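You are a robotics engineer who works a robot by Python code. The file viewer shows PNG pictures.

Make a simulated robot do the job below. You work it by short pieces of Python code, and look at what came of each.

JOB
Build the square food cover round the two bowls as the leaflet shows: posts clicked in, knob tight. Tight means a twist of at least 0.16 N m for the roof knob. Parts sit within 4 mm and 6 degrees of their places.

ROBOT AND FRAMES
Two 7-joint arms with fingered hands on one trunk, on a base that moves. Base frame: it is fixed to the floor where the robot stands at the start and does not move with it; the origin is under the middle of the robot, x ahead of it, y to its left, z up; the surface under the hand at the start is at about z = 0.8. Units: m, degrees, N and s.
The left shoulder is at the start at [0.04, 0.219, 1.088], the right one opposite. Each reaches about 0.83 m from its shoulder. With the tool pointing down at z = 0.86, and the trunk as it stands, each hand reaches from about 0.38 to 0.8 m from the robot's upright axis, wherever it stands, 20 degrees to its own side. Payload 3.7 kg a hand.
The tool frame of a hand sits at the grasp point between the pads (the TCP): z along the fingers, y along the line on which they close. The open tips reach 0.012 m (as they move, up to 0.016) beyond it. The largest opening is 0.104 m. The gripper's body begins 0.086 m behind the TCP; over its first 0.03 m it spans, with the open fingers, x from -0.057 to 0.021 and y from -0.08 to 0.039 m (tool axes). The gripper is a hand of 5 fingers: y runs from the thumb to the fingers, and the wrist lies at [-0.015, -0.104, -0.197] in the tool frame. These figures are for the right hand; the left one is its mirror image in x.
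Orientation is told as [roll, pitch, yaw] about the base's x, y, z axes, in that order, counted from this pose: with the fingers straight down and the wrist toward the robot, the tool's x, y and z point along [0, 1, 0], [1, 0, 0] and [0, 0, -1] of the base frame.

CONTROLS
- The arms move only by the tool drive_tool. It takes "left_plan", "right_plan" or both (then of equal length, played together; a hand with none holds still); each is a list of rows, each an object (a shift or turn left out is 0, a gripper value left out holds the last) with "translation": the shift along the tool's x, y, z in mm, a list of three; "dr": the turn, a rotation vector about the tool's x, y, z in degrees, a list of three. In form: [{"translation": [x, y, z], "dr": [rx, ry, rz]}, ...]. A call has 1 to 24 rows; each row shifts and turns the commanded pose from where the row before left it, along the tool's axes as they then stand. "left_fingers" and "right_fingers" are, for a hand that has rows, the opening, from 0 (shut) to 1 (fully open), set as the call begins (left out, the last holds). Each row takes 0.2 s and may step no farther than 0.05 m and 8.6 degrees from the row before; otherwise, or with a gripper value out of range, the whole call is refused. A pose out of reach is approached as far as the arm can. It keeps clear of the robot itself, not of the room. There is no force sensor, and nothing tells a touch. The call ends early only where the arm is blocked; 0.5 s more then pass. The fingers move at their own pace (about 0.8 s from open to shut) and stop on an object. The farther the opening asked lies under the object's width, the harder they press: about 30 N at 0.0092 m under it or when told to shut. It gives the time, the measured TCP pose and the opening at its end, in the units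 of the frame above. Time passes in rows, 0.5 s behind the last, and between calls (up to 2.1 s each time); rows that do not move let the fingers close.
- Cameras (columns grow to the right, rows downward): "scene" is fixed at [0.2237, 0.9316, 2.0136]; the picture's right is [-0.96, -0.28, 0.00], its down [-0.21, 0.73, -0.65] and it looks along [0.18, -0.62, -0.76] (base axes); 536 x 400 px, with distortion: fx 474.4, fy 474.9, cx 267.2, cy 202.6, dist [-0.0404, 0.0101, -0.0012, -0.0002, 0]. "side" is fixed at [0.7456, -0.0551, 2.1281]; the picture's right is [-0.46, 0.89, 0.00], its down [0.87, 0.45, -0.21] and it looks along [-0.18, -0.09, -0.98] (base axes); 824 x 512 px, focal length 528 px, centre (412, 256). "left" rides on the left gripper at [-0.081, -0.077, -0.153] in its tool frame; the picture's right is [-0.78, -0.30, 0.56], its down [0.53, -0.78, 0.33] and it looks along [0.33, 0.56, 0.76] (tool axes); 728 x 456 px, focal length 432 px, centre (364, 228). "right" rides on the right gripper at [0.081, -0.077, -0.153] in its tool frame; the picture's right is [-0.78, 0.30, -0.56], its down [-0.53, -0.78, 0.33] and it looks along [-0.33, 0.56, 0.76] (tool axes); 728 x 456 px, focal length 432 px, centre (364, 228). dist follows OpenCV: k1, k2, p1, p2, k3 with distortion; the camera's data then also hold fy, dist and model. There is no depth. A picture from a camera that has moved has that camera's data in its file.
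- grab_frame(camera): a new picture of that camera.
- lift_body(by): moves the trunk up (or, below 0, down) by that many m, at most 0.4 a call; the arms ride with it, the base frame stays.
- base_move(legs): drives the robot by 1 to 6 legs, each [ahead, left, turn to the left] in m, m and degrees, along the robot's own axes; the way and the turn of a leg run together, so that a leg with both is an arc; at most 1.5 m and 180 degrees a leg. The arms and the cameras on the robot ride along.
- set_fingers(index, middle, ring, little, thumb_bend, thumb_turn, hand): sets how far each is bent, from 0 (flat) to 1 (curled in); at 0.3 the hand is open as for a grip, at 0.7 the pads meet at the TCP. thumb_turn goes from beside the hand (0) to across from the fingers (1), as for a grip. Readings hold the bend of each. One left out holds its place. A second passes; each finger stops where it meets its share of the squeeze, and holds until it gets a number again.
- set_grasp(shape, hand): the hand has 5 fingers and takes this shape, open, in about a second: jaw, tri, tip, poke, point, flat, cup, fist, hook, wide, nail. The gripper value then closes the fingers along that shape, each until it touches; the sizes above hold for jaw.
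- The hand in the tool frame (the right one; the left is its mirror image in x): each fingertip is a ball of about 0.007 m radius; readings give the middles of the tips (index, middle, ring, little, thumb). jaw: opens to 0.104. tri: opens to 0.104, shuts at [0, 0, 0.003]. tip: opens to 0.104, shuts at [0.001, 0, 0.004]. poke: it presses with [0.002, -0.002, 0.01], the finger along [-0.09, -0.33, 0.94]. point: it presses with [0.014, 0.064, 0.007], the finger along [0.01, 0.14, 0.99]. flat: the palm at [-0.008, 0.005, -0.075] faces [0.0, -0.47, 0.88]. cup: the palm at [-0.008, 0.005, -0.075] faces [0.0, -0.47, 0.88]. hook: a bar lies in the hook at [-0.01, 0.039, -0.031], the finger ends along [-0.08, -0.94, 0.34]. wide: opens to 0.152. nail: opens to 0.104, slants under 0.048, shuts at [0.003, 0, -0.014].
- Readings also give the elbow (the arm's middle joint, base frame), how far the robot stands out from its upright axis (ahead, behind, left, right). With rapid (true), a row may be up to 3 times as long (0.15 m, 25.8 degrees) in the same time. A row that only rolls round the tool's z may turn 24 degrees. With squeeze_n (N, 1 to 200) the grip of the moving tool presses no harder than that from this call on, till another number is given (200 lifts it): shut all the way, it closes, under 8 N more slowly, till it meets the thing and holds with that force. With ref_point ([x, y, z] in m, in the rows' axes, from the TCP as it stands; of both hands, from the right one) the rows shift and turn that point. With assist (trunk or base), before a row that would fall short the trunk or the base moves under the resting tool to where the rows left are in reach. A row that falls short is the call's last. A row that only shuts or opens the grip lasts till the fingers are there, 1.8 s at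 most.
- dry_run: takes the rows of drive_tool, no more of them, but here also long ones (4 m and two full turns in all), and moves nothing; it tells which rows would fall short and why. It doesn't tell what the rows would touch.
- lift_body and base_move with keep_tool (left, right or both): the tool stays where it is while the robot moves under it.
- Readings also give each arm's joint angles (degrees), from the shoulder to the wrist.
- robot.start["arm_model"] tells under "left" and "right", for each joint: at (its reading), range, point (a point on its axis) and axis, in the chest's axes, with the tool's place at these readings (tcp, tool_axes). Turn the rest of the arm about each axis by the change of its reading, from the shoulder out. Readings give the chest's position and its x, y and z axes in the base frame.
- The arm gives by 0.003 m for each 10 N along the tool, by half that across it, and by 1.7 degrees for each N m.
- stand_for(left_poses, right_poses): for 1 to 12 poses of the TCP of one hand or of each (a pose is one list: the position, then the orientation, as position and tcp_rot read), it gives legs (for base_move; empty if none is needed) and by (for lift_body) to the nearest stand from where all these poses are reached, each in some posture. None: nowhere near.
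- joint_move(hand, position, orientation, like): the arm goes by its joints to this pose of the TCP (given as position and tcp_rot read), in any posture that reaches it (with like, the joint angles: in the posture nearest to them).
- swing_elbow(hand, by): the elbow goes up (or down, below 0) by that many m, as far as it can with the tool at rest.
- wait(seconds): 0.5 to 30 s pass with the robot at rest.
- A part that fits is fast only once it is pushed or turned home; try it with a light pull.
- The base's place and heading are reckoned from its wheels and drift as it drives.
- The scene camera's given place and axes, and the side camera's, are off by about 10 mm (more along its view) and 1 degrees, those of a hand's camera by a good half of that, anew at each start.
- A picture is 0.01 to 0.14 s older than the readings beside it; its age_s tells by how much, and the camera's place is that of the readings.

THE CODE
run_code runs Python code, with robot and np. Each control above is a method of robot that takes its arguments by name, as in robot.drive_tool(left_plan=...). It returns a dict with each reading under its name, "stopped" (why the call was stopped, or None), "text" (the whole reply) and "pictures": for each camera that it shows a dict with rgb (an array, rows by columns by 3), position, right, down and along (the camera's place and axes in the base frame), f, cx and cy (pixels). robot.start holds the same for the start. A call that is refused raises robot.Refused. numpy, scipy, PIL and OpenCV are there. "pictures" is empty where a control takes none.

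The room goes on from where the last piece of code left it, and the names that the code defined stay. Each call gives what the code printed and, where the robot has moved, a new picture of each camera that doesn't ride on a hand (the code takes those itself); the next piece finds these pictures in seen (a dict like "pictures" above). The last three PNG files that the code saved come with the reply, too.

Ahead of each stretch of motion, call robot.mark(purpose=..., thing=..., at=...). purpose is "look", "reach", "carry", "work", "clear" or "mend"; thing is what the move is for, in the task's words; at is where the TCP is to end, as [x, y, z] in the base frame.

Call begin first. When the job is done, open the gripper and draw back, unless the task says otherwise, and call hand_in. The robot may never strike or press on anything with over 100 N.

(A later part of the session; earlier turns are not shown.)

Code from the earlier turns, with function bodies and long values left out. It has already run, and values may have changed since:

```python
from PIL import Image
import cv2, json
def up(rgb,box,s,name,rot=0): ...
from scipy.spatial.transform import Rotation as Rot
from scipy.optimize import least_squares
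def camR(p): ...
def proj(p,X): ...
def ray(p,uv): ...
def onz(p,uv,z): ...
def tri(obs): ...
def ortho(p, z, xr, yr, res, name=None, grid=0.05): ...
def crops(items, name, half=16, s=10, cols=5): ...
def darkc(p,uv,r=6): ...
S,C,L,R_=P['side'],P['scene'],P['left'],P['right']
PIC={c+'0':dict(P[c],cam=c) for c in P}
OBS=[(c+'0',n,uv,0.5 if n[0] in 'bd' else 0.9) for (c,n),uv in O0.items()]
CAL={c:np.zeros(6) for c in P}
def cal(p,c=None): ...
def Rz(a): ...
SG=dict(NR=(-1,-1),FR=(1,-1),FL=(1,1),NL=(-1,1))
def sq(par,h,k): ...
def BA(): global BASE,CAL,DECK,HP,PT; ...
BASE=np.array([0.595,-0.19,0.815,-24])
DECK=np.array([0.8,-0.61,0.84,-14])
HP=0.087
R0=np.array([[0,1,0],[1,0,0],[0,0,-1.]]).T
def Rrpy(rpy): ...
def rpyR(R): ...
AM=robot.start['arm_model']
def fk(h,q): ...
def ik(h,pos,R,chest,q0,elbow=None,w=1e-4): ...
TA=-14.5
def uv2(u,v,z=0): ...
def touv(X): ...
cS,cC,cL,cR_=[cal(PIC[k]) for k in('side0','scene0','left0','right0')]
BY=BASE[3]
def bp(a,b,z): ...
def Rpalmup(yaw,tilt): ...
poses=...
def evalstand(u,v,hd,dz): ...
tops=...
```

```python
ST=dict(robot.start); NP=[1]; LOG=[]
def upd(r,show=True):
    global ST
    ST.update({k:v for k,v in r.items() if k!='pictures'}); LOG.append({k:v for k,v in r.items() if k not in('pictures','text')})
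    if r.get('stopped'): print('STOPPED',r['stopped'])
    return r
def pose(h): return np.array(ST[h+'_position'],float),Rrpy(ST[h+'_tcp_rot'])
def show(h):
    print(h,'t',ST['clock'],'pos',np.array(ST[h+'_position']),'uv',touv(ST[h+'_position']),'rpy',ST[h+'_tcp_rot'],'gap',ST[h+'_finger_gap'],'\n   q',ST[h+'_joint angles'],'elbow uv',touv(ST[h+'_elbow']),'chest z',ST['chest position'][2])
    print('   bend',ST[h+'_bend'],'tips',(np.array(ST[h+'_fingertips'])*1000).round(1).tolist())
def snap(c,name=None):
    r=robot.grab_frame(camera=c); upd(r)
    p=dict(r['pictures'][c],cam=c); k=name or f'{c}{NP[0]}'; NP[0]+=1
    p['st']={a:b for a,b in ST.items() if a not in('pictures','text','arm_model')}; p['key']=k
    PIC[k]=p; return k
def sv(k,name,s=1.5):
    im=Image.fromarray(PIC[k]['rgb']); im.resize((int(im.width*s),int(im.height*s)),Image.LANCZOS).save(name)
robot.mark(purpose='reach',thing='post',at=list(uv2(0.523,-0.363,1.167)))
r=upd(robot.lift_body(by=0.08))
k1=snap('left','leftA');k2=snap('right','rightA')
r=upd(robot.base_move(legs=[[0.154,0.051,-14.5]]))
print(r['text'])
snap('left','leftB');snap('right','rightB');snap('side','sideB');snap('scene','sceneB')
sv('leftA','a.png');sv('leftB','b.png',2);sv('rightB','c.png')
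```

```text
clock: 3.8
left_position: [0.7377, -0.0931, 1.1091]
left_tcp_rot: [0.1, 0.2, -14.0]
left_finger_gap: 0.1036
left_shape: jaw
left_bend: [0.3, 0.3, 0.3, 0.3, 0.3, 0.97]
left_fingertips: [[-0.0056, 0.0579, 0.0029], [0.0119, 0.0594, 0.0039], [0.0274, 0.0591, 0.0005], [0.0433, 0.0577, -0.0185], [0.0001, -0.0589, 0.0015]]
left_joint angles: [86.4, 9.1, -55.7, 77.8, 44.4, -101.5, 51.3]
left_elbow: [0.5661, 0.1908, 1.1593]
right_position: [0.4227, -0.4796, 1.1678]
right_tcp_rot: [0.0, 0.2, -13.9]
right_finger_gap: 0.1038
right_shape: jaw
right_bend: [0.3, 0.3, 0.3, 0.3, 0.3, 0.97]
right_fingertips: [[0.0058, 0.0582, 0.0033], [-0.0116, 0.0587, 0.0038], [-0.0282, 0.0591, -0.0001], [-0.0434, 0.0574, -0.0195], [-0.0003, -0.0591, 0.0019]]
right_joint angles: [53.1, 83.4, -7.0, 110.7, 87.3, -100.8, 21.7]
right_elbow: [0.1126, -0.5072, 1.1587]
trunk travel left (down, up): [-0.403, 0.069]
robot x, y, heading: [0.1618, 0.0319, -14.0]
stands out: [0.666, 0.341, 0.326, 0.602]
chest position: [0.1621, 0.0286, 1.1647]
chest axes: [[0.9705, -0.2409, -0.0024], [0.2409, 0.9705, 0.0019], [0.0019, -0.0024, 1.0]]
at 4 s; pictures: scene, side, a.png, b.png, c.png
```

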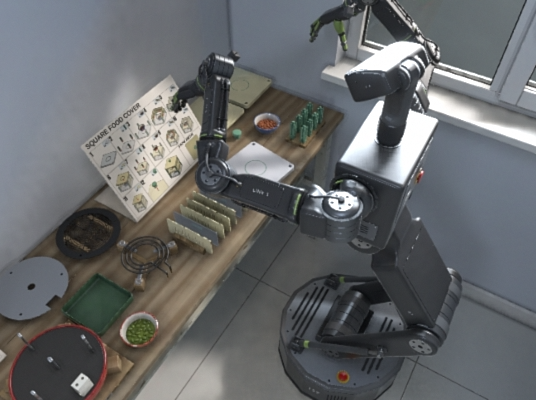

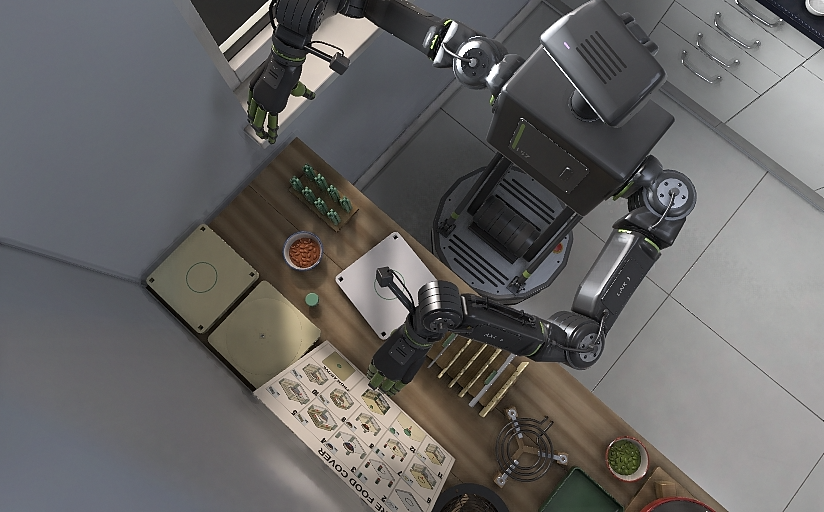

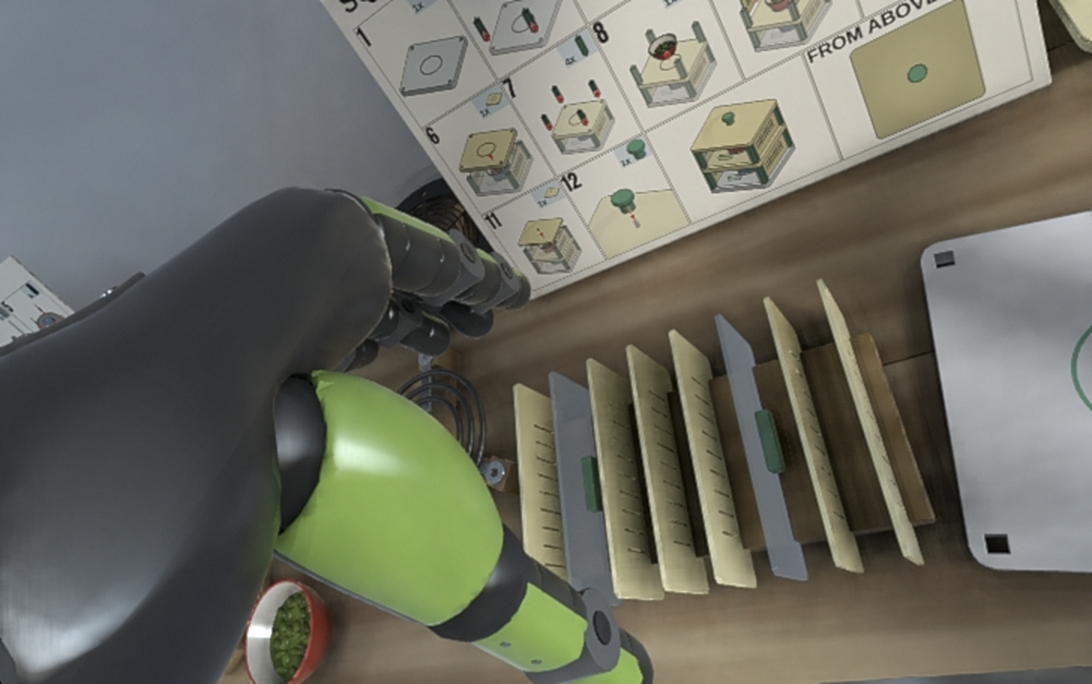

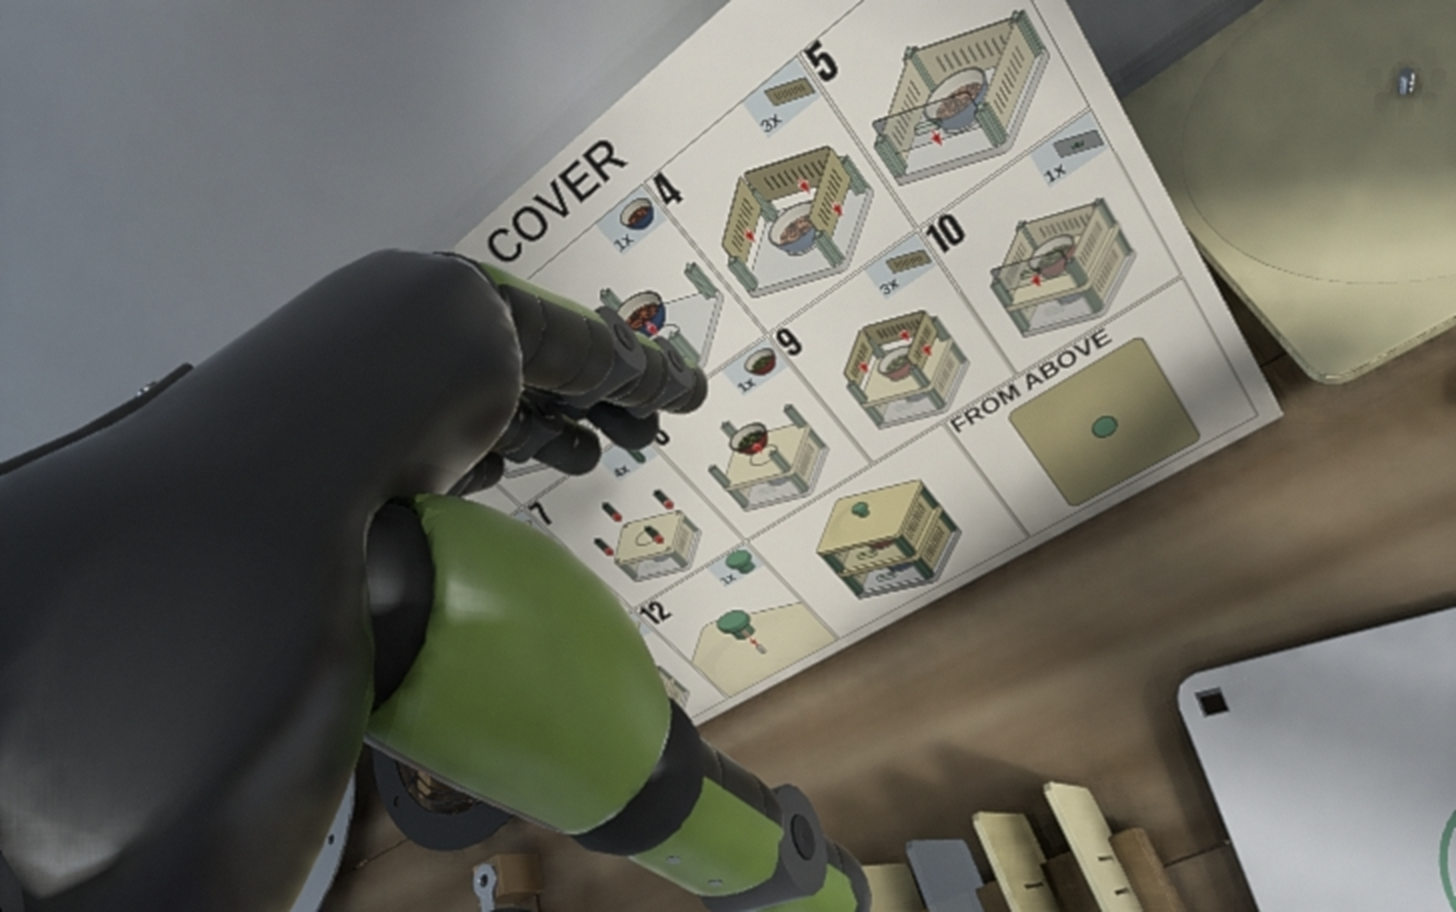

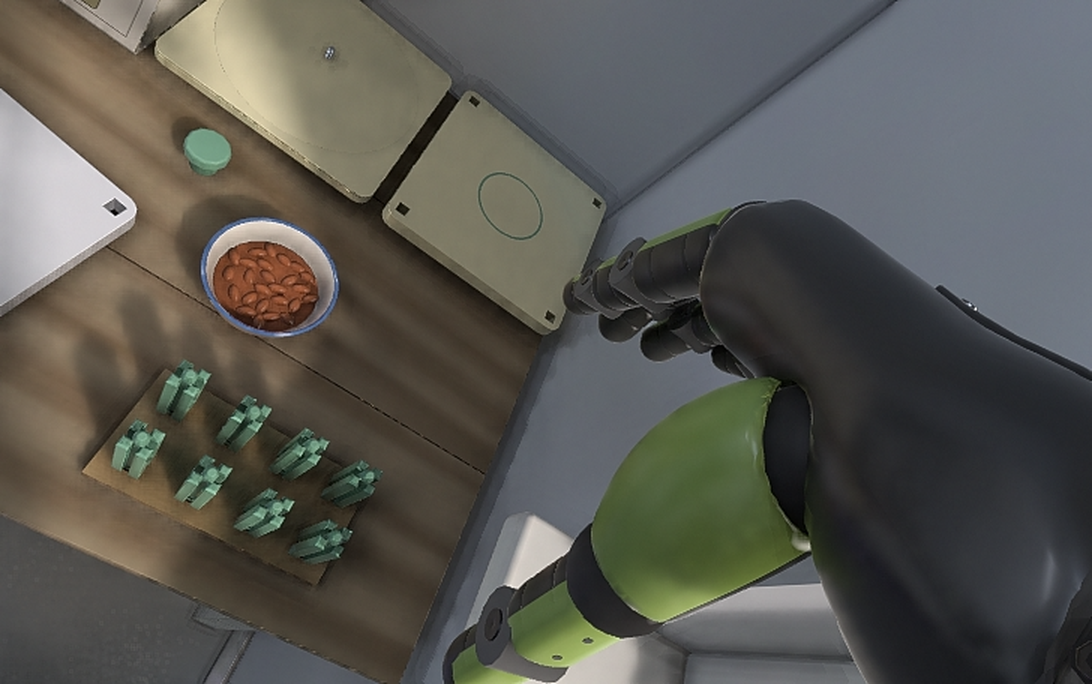

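```python
lb=PIC['leftB']['rgb']
up(lb,(350,0,580,180),6,'a.png')
up(lb,(395,225,495,310),12,'b.png')
up(PIC['left0']['rgb'],(420,5,520,100),12,'c.png')
```

```text
at 4 s; pictures: a.png, b.png, c.png
```

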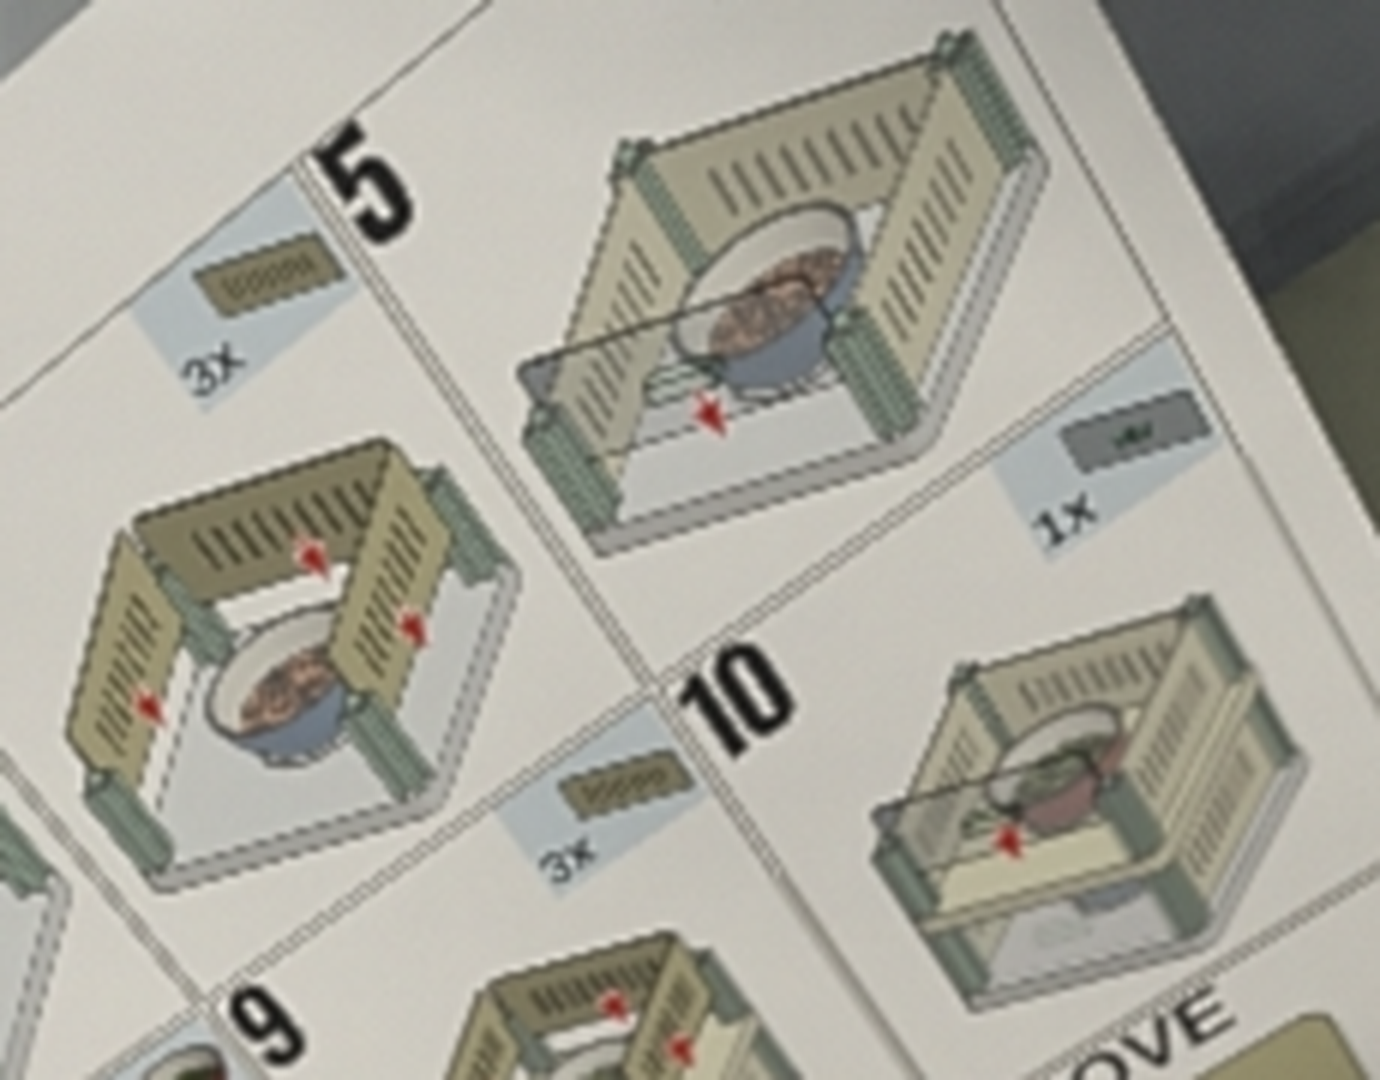

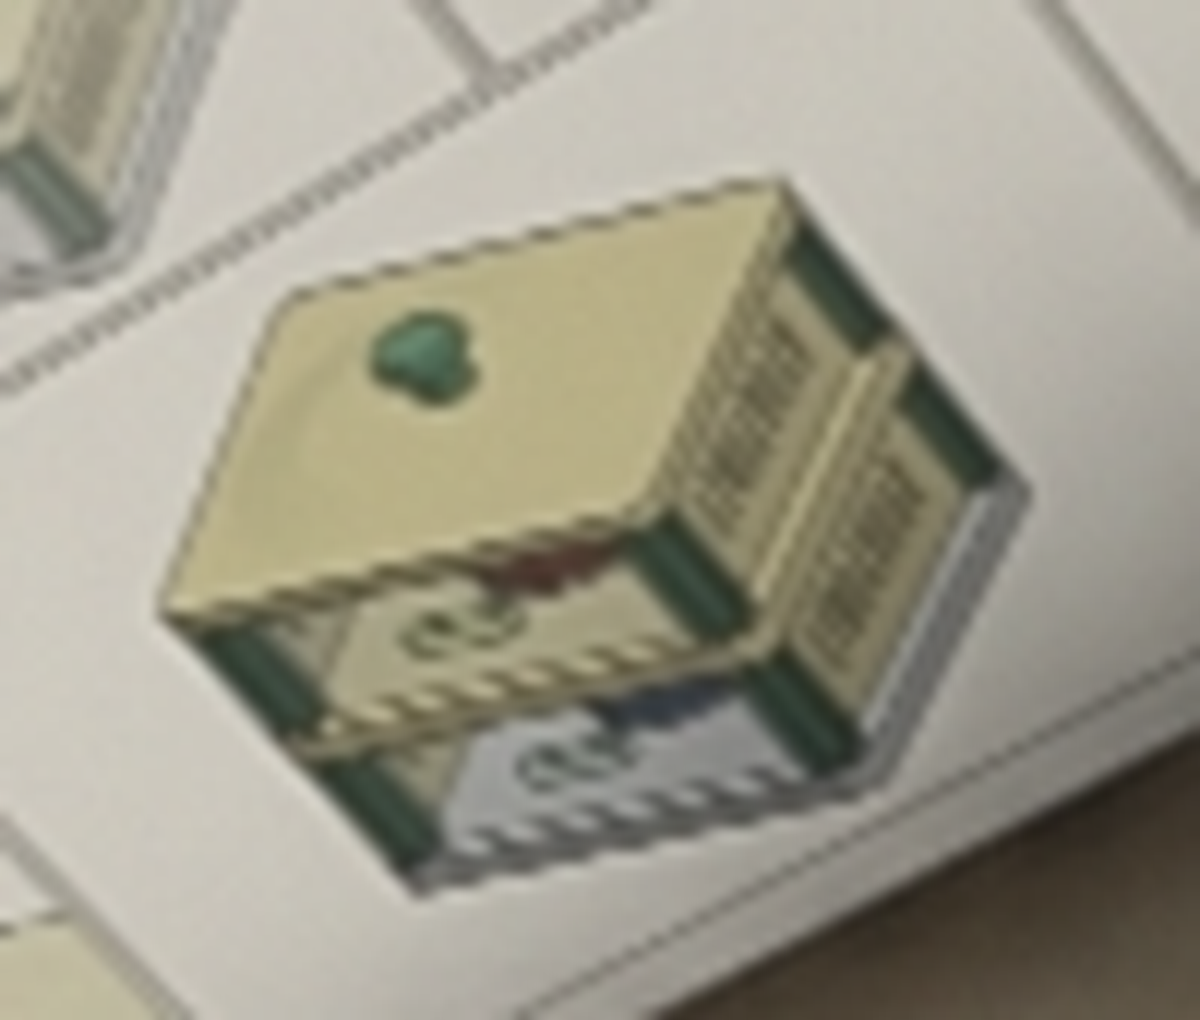

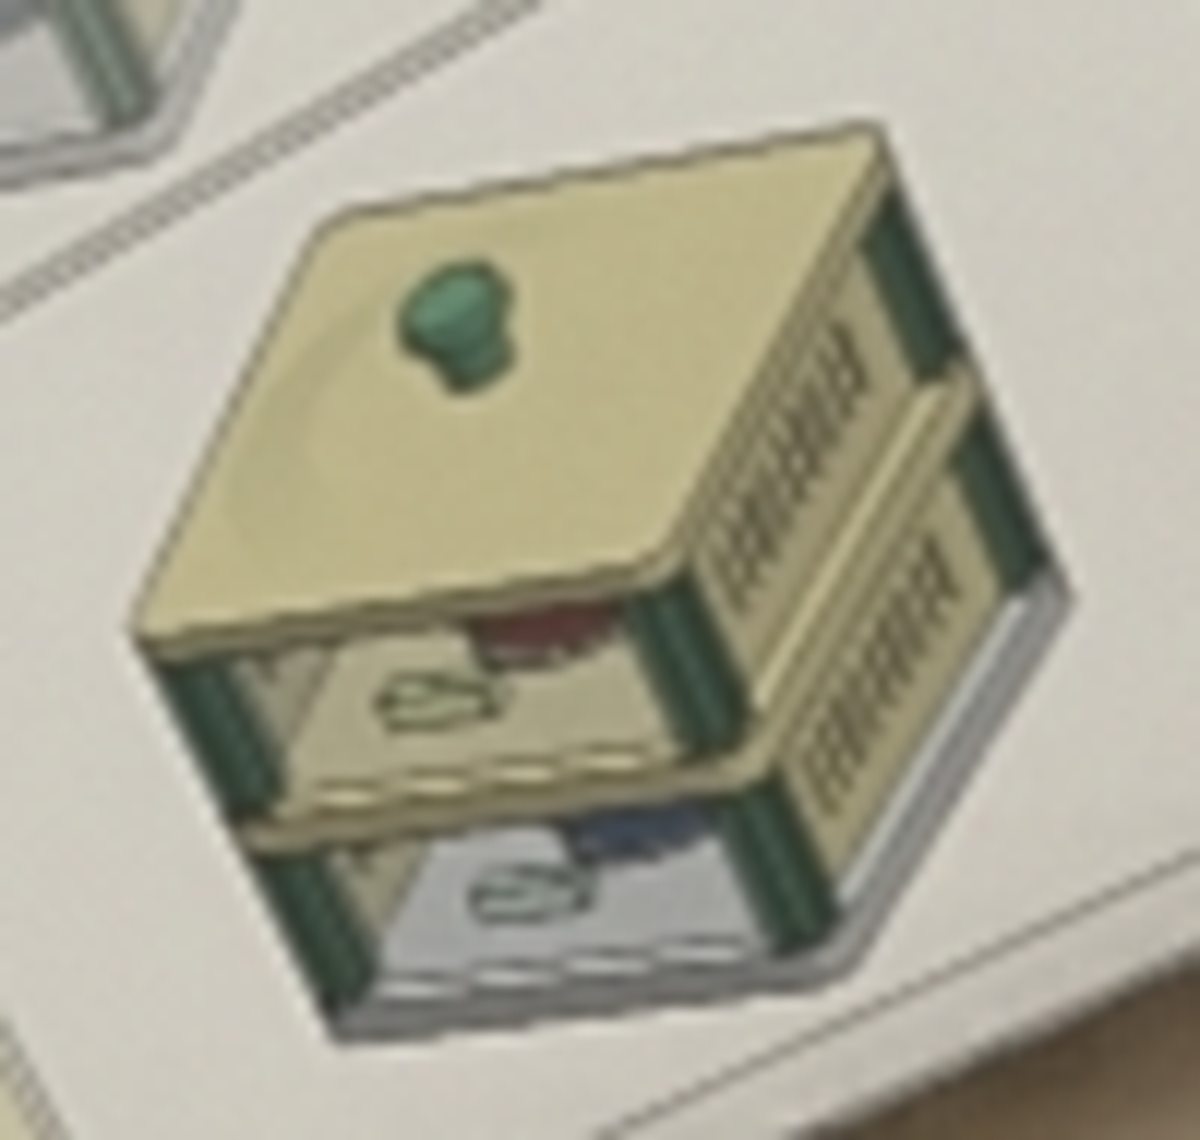

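```python
from scipy.ndimage import map_coordinates, gaussian_filter
def img(k):
    p=PIC[k]
    if 'fl' not in p: p['fl']=np.stack([gaussian_filter(p['rgb'][...,i].astype(float),0.5) for i in range(3)],-1)
    return p['fl']
def samp(k,uv):
    I=img(k); return np.stack([map_coordinates(I[...,i],[uv[...,1]-0.5,uv[...,0]-0.5],order=1,mode='nearest') for i in range(3)],-1)
def findedge(k,uv,n,rng,w=None,sig=None):
    # w: colour weights (signed: gradient along n); None: any change
    t=np.arange(-rng-0.75,rng+0.76,0.25); tg=np.stack([-n[:,1],n[:,0]],-1)
    pts=uv[:,None]+t[None,:,None]*n[:,None]
    V=(samp(k,pts)+samp(k,pts+0.7*tg[:,None])+samp(k,pts-0.7*tg[:,None]))/3
    G=(V[:,4:]-V[:,:-4]); tt=t[2:-2]
    g=np.linalg.norm(G,axis=-1)/1.732 if w is None else (G*(np.asarray(w)[:,None] if np.ndim(w)==2 else np.asarray(w))).sum(-1)
    gs=g*np.exp(-0.5*(tt/(sig or rng*1.2))**2)
    i=np.clip(gs.argmax(1),1,len(tt)-2); a=np.arange(len(uv))
    d=g[a,i-1]-2*g[a,i]+g[a,i+1]; off=np.where(d<-1e-6,0.5*(g[a,i-1]-g[a,i+1])/np.where(d<-1e-6,d,-1),0).clip(-1,1)
    H,W=img(k).shape[:2]; ok=(uv[:,0]>2)&(uv[:,0]<W-2)&(uv[:,1]>2)&(uv[:,1]<H-2)&(i>1)&(i<len(tt)-2)
    return tt[i]+off*0.25,np.where(ok,g[a,i],0)
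def polysamp(c2,m=6,trim=0.2):
    U=[];N=[];ctr=c2.mean(0)
    for i in range(len(c2)):
        a,b=c2[i],c2[(i+1)%len(c2)]; d=(b-a)/np.linalg.norm(b-a); n=np.array([d[1],-d[0]])
        if n@((a+b)/2-ctr)<0:n=-n
        for t in np.linspace(trim,1-trim,m): U.append(a+t*(b-a));N.append(n)
    return np.array(U),np.array(N)
def sqpts(X,yaw,h): return np.array([X+Rz(yaw)@np.array([a*h,b*h,0]) for a,b in [(-1,-1),(1,-1),(1,1),(-1,1)]])
HW=0.006
def fithole(k,X,yaw,srch=8):
    p=cal(PIC[k]); c2=proj(p,sqpts(X,yaw,HW)); c=proj(p,X); U,N=polysamp(c2)
    best=(-1e9,None)
    for du in np.arange(-srch,srch+.1,0.5):
        for dv in np.arange(-srch,srch+.1,0.5):
            o=np.array([du,dv]); s=np.minimum((samp(k,U+o+1.2*N)-samp(k,U+o-1.2*N)).mean(-1),45).mean()
            if s>best[0]: best=(s,o)
    o=best[1]; sc=0
    for it in range(3):
        Uc=U+o+sc*(U-c); d,g=findedge(k,Uc,N,1.5,w=[1/3]*3); w=np.sqrt(np.clip(g,0,20)/20)
        A=np.c_[N,((U-c)*N).sum(1)]; x=np.linalg.lstsq(A*w[:,None],d*w,rcond=None)[0]; o=o+x[:2]; sc+=x[2]
    return c+o,HW*(1+sc),best[0]
def fitring(k,X,rad=0.0385,srch=8,w=(-1,0.5,0)):
    p=cal(PIC[k]); a=np.linspace(0,2*np.pi,90,endpoint=False); c=proj(p,X)
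    U=proj(p,X+rad*np.c_[np.cos(a),np.sin(a),0*a]); T=np.roll(U,-1,0)-np.roll(U,1,0); N=np.c_[T[:,1],-T[:,0]]; N/=np.linalg.norm(N,axis=1)[:,None]
    N*=np.sign(((U-c)*N).sum(1))[:,None]; o=np.zeros(2);sc=0; H,W=img(k).shape[:2]
    for rg in (srch,3,2):
        t=np.arange(-rg,rg+.01,0.25); Uc=U+o+sc*(U-c); V=samp(k,Uc[:,None]+t[None,:,None]*N[:,None])[...,0]
        i=V.argmin(1); ok=(Uc[:,0]>3)&(Uc[:,0]<W-3)&(Uc[:,1]>3)&(Uc[:,1]<H-3)&(np.minimum(V[:,0],V[:,-1])-V.min(1)>6)
        m=np.clip(np.minimum(V[:,0],V[:,-1])[:,None]*0.5+0.5*V.min(1)[:,None]-V,0,None)+1e-9; d=(m*t).sum(1)/m.sum(1)
        A=np.c_[N,((U-c)*N).sum(1)]; x=least_squares(lambda x:(A@x-d)[ok],np.zeros(3),loss='soft_l1',f_scale=0.3).x; o=o+x[:2]; sc+=x[2]
    return c+o,rad*(1+sc),ok.mean()
def inview(k,X,m=10):
    p=cal(PIC[k]); uv=proj(p,X); H,W=p['rgb'].shape[:2]
    return (X-p['position'])@p['along']>0 and m<uv[0]<W-m and m<uv[1]<H-m
it=[];NEW=[]
for k in ['left0','right0','leftA','rightA','leftB','rightB']:
    for n in ['bNR','bFR','bFL','bNL','dNR','dFR','dFL','dNL']:
        if inview(k,PT[n]):
            uv,hw,s=fithole(k,PT[n],BASE[3] if n[0]=='b' else DECK[3],12)
            print(k,n,uv.round(2),(uv-proj(cal(PIC[k]),PT[n])).round(1),round(hw*2000,1),round(s)); it.append((PIC[k],uv,k+n)); NEW.append((k,n,tuple(uv),0.25))
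for k,X in [('right0',BASE),('rightA',BASE),('rightB',DECK),('side0',BASE),('side0',DECK)]: print(k,fitring(k,X[:3]),proj(cal(PIC[k]),X[:3]))
crops(it,'a.png',half=14,s=9,cols=6)
```

```text
left0 bFL [621.41 132.88] [0.1 0.1] 10.3 40
left0 bNL [661.94 352.89] [ 0.2 -0. ] 10.2 38
right0 bNR [ 53.38 156.78] [0.6 0.1] 10.4 45
right0 bFR [214.37  99.4 ] [-0.  0.] 10.5 45
right0 dNR [463.6  219.16] [  3.3 -12.7] 12.0 23
right0 dFR [483.6  157.84] [-12.3 -10.2] 17.5 4
right0 dFL [429.33  88.8 ] [0.1 0.4] 9.9 44
right0 dNL [379.5  141.11] [-0.  0.] 9.9 45
leftA bFL [629.7  172.83] [-2.3 -1.9] 10.2 42
leftA bNL [664.75 362.48] [-2.5 -2.8] 10.1 43
rightA bNR [ 53.67 192.01] [1.4 0.7] 10.4 45
rightA bFR [196.81 133.87] [0.5 0.5] 10.5 45
rightA bFL [112.42  19.01] [0.4 0.7] 10.4 45
rightA dNR [423.76 248.1 ] [-0.   0.3] 10.2 43
rightA dFR [465.95 173.48] [  4.1 -13.2] 14.6 15
rightA dFL [399.61 114.72] [0.4 0.6] 10.2 45
rightA dNL [349.29 166.44] [0.5 0.3] 10.3 45
leftB bFL [605.91 350.91] [-3.  -2.1] 10.1 44
rightB bFR [ 76.82 138.18] [2.2 0.7] 10.4 45
rightB dNR [366.86 211.43] [0.7 0.4] 10.2 45
rightB dFR [398.02 135.51] [0.7 0.7] 10.1 44
rightB dFL [316.26  67.64] [1.4 0.8] 10.0 45
rightB dNL [268.41 139.46] [1.4 0.4] 10.0 45
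right0 (array([90.3494, 51.7711]), np.float64(0.03720638375938369), np.float64(1.0)) [90.0697 52.0056]
rightA (array([86.0419, 96.5596]), np.float64(0.037145385262469875), np.float64(1.0)) [85.1988 96.0478]
rightB (array([340.8939, 137.2241]), np.float64(0.03707285922671634), np.float64(1.0)) [339.7358 136.7067]
side0 (array([389.5832, 284.6406]), np.float64(0.0372219711446163), np.float64(1.0)) [389.583  284.6517]
side0 (array([201.7158, 277.4261]), np.float64(0.037233952208943794), np.float64(1.0)) [201.9222 277.4109]
at 4 s; pictures: a.png
```

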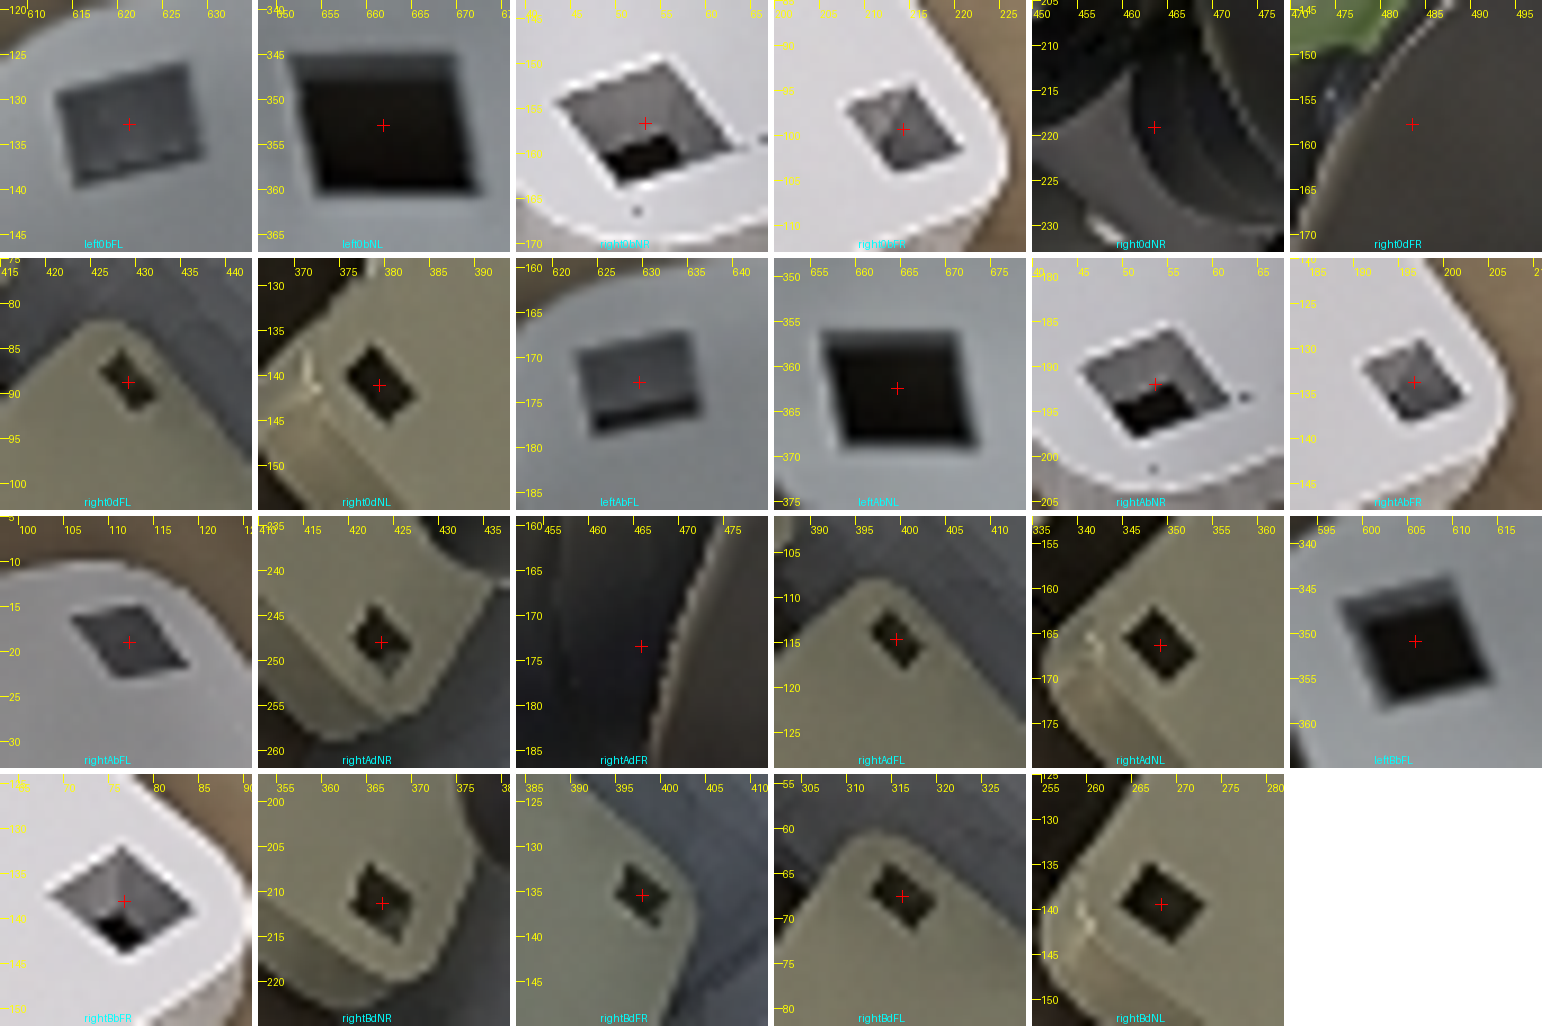

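```python
HW=0.00515
bad={('right0','dNR'),('right0','dFR'),('rightA','dFR')}
OBS=[o for o in OBS if not(o[0] in('left0','right0') and o[1][0] in 'bd')]+[o for o in NEW if (o[0],o[1]) not in bad]
PL={'b':BASE.copy(),'d':DECK.copy()}
for k,n in [('right0','b'),('rightA','b'),('rightB','d'),('side0','b'),('side0','d')]: OBS.append((k,n+'_C',tuple(fitring(k,PL[n][:3],0.0372)[0]),0.2))
OBS=[(p,(n[0]+'_'+n[1:] if n[0] in 'bd' and n[1:] in SG else n),uv,s) for p,n,uv,s in OBS]
SG['C']=(0,0)
PRE=np.zeros(3); DP={}; PREK={'left0','right0','leftA','rightA'}
def cal(p,c=None,dp=None,pre=None):
    c=CAL[p['cam']] if c is None else c
    if 'Rn' not in p:
        U,_,Vt=np.linalg.svd(camR(p)); p['Rn']=U@Vt
    R=p['Rn']; k=p.get('key'); dp=DP.get(k) if dp is None else dp
    if dp is not None: c=c+dp
    R2=cv2.Rodrigues(np.array(c[3:],float))[0].T@R; pos=p['position']+R.T@c[:3]
    if k in PREK:
        pre=PRE if pre is None else pre; M=cv2.Rodrigues(np.array([0,0,pre[2]]))[0]; pos=M@pos+np.r_[pre[:2],0]; R2=R2@M.T
    q={a:p[a] for a in('f','cx','cy','fy','dist','rgb','cam') if a in p}; q['position']=pos; q['right'],q['down'],q['along']=R2
    return q
for k in PIC: PIC[k]['key']=k
from scipy.sparse import lil_matrix
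def BA(verbose=True):
    global CAL,PT,PL,HP,PRE,DP
    isp=lambda n:'_' in n and n.split('_')[0] in PL
    free=sorted({n for _,n,_,_ in OBS if not isp(n)}); pics=sorted({o[0] for o in OBS}); hp=[k for k in pics if PIC[k]['cam'] in('left','right')]
    pls=list(PL)
    x0=[CAL[c] for c in CAL]+[PRE,[HP]]+[PL[n] for n in pls]+[DP.get(k,np.zeros(6)) for k in hp]
    for n in free: x0.append(PT[n] if n in PT else tri([(cal(PIC[p]),uv) for p,m,uv,_ in OBS if m==n])[0])
    x0=np.concatenate(x0); i1=28+4*len(pls); i2=i1+6*len(hp)
    G={k:[o for o in OBS if o[0]==k] for k in pics}; UV={k:np.array([o[2] for o in G[k]]) for k in pics}; SD={k:np.array([[o[3]] for o in G[k]]) for k in pics}
    def un(x):
        cl={c:x[6*i:6*i+6] for i,c in enumerate(CAL)}; pl={n:x[28+4*i:32+4*i] for i,n in enumerate(pls)}
        dp={k:x[i1+6*i:i1+6*i+6] for i,k in enumerate(hp)}; pt={n:x[i2+3*i:i2+3*i+3] for i,n in enumerate(free)}
        for n in pl:
            c,s=np.cos(np.radians(pl[n][3]))*x[27],np.sin(np.radians(pl[n][3]))*x[27]
            for k,(a,b) in SG.items(): pt[n+'_'+k]=pl[n][:3]+np.array([c*a-s*b,s*a+c*b,0])
        return cl,x[24:27],x[27],pl,dp,pt
    def res(x):
        cl,pre,h,pl,dp,pt=un(x); r=[]
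        for k in pics: r.append(((proj(cal(PIC[k],cl[PIC[k]['cam']],dp.get(k),pre),np.array([pt[o[1]] for o in G[k]]))-UV[k])/SD[k]).ravel())
        for c in cl: r.append(cl[c]/((1 if c in('scene','side') else 0.55)*np.array([.007,.007,.012,.011,.011,.011])))
        r.append(pre/np.array([.003,.003,.006]))
        for k in hp: r.append(dp[k]/np.array([.0004]*3+[.001]*3))
        for n in pl: r.append((pl[n]-PL[n])/np.array([.1,.1,.1,20]))
        return np.concatenate(r)
    s=least_squares(res,x0,loss='soft_l1',f_scale=2.5,x_scale='jac',max_nfev=15,ftol=1e-5)
    CAL,PRE,HP,PL,DP,pt=un(s.x); PT.update(pt)
    sd=np.sqrt(np.diag(np.linalg.inv(s.jac.T@s.jac)))
    if verbose:
        for i,c in enumerate(CAL): print(c,(CAL[c][:3]*1000).round(1),np.degrees(CAL[c][3:]).round(2),'sd',(sd[6*i:6*i+3]*1000).round(1),np.degrees(sd[6*i+3:6*i+6]).round(2))
        print('pre',PRE,'HP',HP,sd[27],'dp rms',np.std([DP[k] for k in hp],0)*1000)
    for i,n in enumerate(pls): print(n,PL[n],sd[28+4*i:32+4*i])
    r=res(s.x); j=0
    for k in pics:
        for o in G[k]:
            if np.abs(r[j:j+2]).max()>2.2: print('  res',k,o[1],r[j:j+2]*o[3])
            j+=2
BA()
cB=cal(PIC['rightB'])
it=[]
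for n,uv in tops.items():
    X=onz(cal(PIC['right0']),uv,0.887)
    for k in ('right0','rightA','rightB'): it.append((PIC[k],proj(cal(PIC[k]),X),k+n))
crops(it,'a.png',half=14,s=9,cols=6)
```

```text
scene [-3.   0.3  2.9] [-0.04  0.27  0.12] sd [6.  5.6 8.8] [0.19 0.22 0.28]
side [ 0.3 -2.7  0.5] [-0.33  0.17  0.37] sd [5.6 6.  5.8] [0.28 0.26 0.22]
left [-0.8 -0.9  1.5] [-0.45  0.21 -0.21] sd [2.9 2.9 4.2] [0.28 0.28 0.24]
right [-0.4  1.5 -1.9] [-0.02  0.12 -0.15] sd [3.  2.9 3.9] [0.15 0.13 0.18]
pre [ 0.0003 -0.0006  0.0006] HP 0.08711611537513199 0.0004789214546880041 dp rms [0.1924 0.2423 0.1539 0.6059 0.7246 0.4441]
b [  0.5933  -0.1922   0.8184 -24.6088] [0.0034 0.0029 0.0048 0.2196]
d [  0.789   -0.6114   0.8406 -14.8853] [0.0041 0.0038 0.005  0.2246]
at 4 s; pictures: a.png
```

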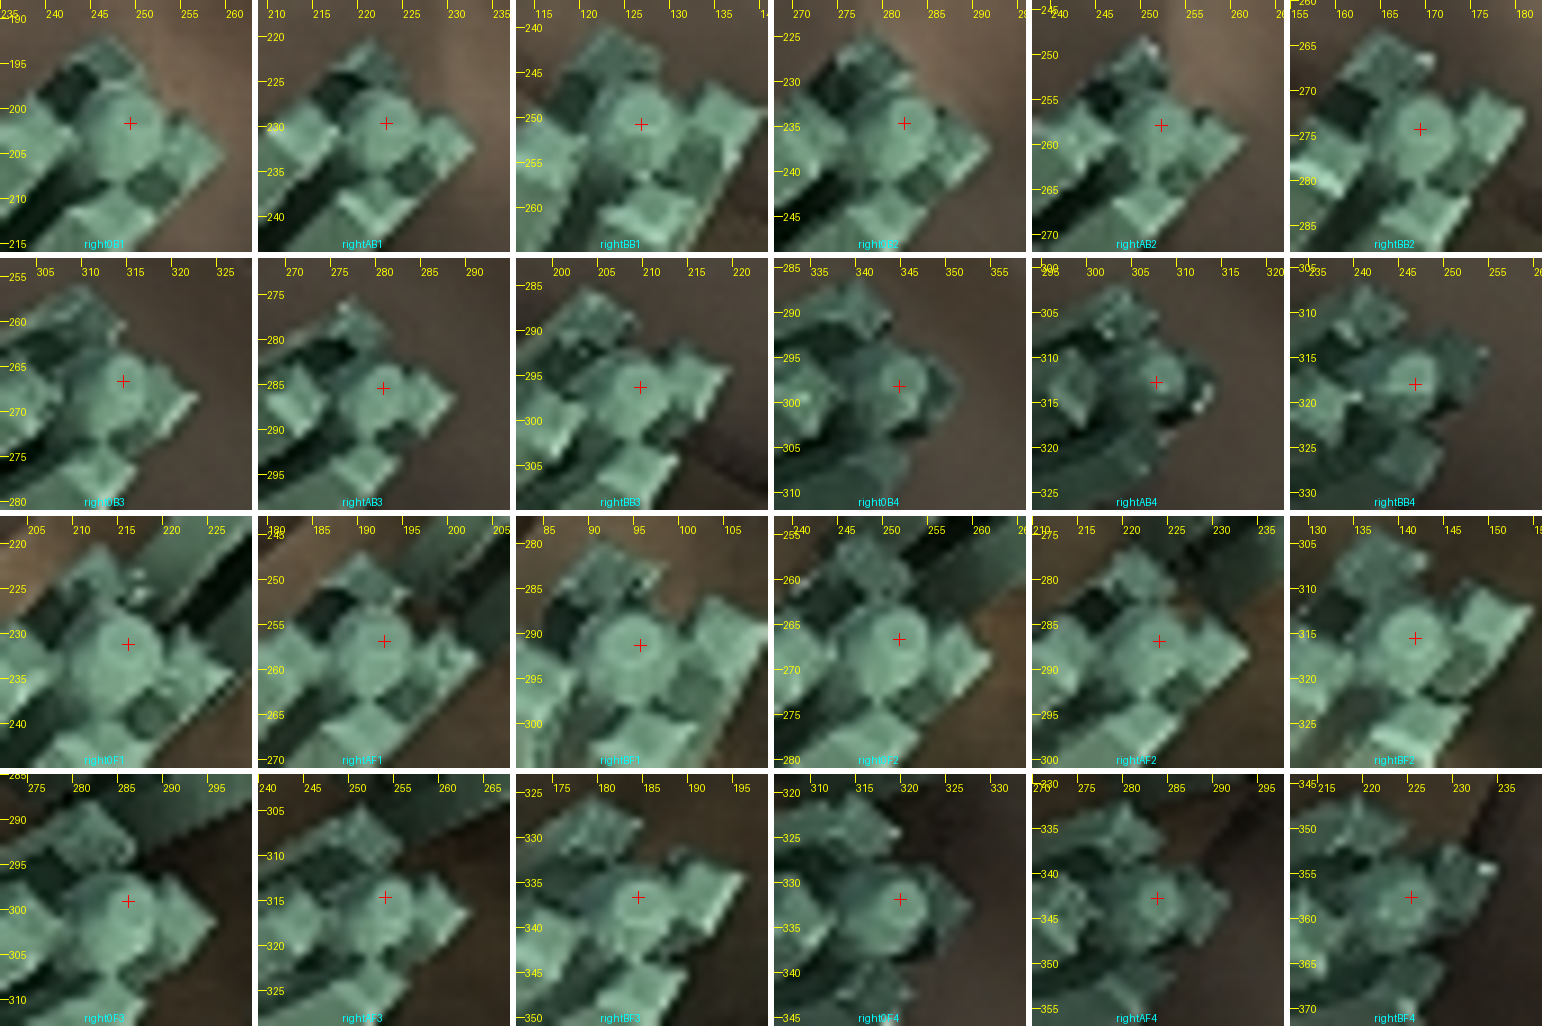

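```python
from scipy.spatial.transform import Slerp
from scipy.interpolate import CubicSpline, PchipInterpolator
POST={n:onz(cal(PIC['right0']),uv,0.887) for n,uv in tops.items()}
for n in POST: print(n,touv(POST[n]))
CMD={h:pose(h) for h in('left','right')}
def path(h,wps,step=0.035,astep=6.5,n=None,ease=True,start=None):
    p0,Ra=start or CMD[h]; ps=[p0]+[np.array(w[0],float) for w in wps]; Rs=[Ra]
    for w in wps: Rs.append(Rs[-1] if w[1] is None else w[1])
    d=[max(np.linalg.norm(ps[i+1]-ps[i])/step,np.degrees(Rot.from_matrix(Rs[i].T@Rs[i+1]).magnitude())/astep,1e-3) for i in range(len(wps))]
    s=np.r_[0,np.cumsum(d)]; 
    if n is None: n=max(1,int(np.ceil(s[-1]+(1 if ease and s[-1]>1.5 else 0))))
    t=np.arange(1,n+1)/n
    if ease and n>3:
        v=np.ones(n); v[0]=0.55; v[-1]=0.35; v[-2]=0.8; t=np.cumsum(v)/v.sum()
    t=np.clip(t*s[-1],0,s[-1])
    pp=PchipInterpolator(s,np.array(ps))(t) if len(ps)>2 else p0+np.outer(t/s[-1],ps[1]-p0)
    RR=Slerp(s,Rot.from_matrix(np.array(Rs)))(t).as_matrix()
    return list(zip(pp,RR))
def torows(h,pl,start=None):
    p,R=start or CMD[h]; rows=[]
    for q,Q in pl:
        rows.append({'translation':[float(x) for x in R.T@(q-p)*1000],'dr':[float(x) for x in Rot.from_matrix(R.T@Q).as_rotvec(degrees=True)]}); p,R=q,Q
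    return rows
def drive(left=None,right=None,lf=None,rf=None,**kw):
    pls={h:list(pl) for h,pl in(('left',left),('right',right)) if pl is not None}; n=max(len(v) for v in pls.values())
    for h in pls:
        pls[h]+= [pls[h][-1] if pls[h] else CMD[h]]*(n-len(pls[h])); kw[h+'_plan']=torows(h,pls[h])
    if lf is not None: kw['left_fingers']=float(lf)
    if rf is not None: kw['right_fingers']=float(rf)
    r=upd(robot.drive_tool(**kw))
    for h in pls:
        CMD[h]=pls[h][-1]; p,R=pose(h)
        print(h,n,'rows; meas-cmd mm',((p-CMD[h][0])*1000).round(1),'deg',Rot.from_matrix(R@CMD[h][1].T).as_rotvec(degrees=True).round(2),'gap',ST[h+'_finger_gap'],'elbow',touv(ST[h+'_elbow']).round(3))
    extra=[l for l in r['text'].split('\n') if l.split(':')[0] not in ST]
    if extra: print('TEXT',extra)
    return r
def hold(h,n=1): return [CMD[h]]*n
def dry(h,pl):
    r=robot.dry_run(**{h+'_plan':torows(h,pl)}); print('DRY',r['text'][:600]); return r
def Y(yaw): return Rrpy([0,0,yaw])
RY=-14.8
pl=path('right',[(POST['B1']+[0,0,0.05],Y(RY))])
r=dry('right',pl); print(r.keys())
```

```text
B1 [ 0.5892 -0.2527  0.887 ]
B2 [ 0.5892 -0.2954  0.887 ]
B3 [ 0.5894 -0.3387  0.887 ]
B4 [ 0.5884 -0.382   0.887 ]
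F1 [ 0.5453 -0.2525  0.887 ]
F2 [ 0.5446 -0.2955  0.887 ]
F3 [ 0.545  -0.3375  0.887 ]
F4 [ 0.5447 -0.3811  0.887 ]
DRY every row is in reach
right fingertips at the last pose, as now bent (base frame): [[0.564, -0.4, 0.935], [0.56, -0.416, 0.934], [0.556, -0.433, 0.938], [0.55, -0.447, 0.957], [0.449, -0.376, 0.936]]
dict_keys(['stopped', 'text', 'every row is in reach', 'right fingertips at the last pose, as now bent (base frame)', 'pictures'])
at 4 s; pictures: scene, side
```

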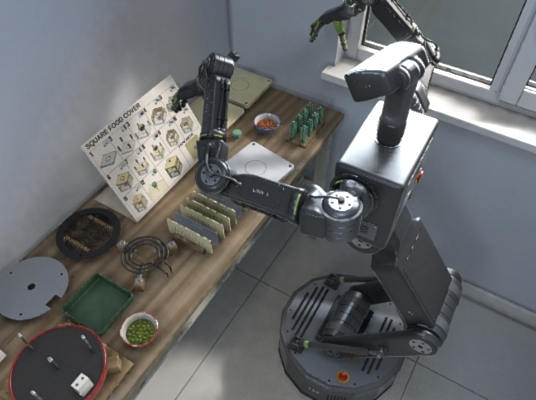

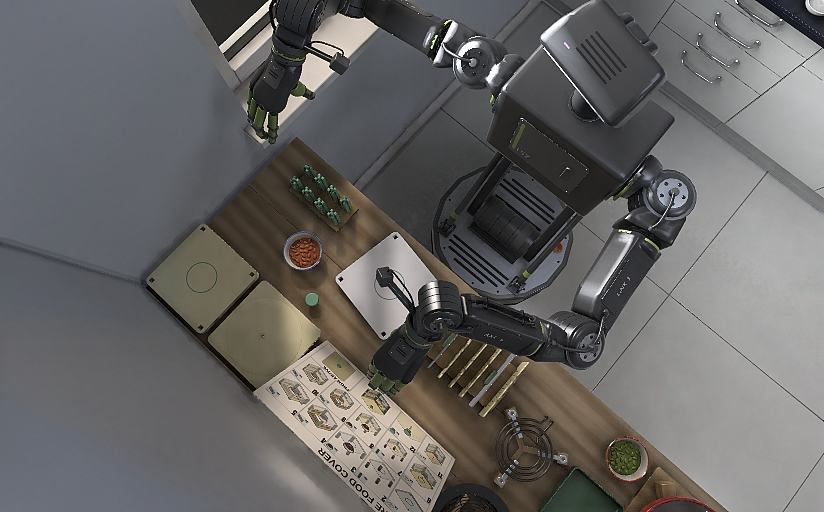

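```python
robot.mark(purpose='reach',thing='post',at=list(POST['B1']+[0,0,-0.02]))
upd(robot.set_grasp(shape='tri',hand='right')); show('right')
drive(right=path('right',[(POST['B1']+[0,0,0.135],Y(RY))]),rf=0.30); show('right')
k=snap('right','rightC'); sv(k,'a.png',2)
```

```text
right t 4.7 pos [ 0.4216 -0.4803  1.1675] uv [ 0.5284 -0.3594  1.1675] rpy [0.0, 0.2, -14.0] gap 0.102 
   q [53.1, 83.4, -7.0, 110.7, 87.2, -100.8, 21.8] elbow uv [ 0.236  -0.4629  1.1587] chest z 1.1661
   bend [0.31, 0.3, 0.93, 0.92, 0.3, 0.97] tips [[8.5, 58.2, 2.9], [-9.0, 58.8, 4.4], [-24.6, -6.6, -52.6], [-36.7, -9.2, -54.8], [-0.3, -59.1, 1.9]]
right 7 rows; meas-cmd mm [-3.9 -1.6 -0.1] deg [ 0.39 -0.1  -0.2 ] gap 0.0307 elbow [ 0.288 -0.443  1.087]
right t 6.7 pos [ 0.5033 -0.3937  1.0219] uv [ 0.5858 -0.2551  1.0219] rpy [0.4, 0.0, -15.0] gap 0.0307 
   q [41.0, 69.3, -20.7, 124.8, 63.5, -89.2, 40.5] elbow uv [ 0.2878 -0.443   1.0872] chest z 1.1662
   bend [0.58, 0.58, 0.95, 0.96, 0.58, 1.0] tips [[8.2, 23.7, 4.0], [-7.7, 22.1, 4.5], [-24.9, -7.3, -56.1], [-37.0, -7.7, -61.9], [0.6, -23.7, 3.1]]
at 7 s; pictures: scene, side, a.png
```

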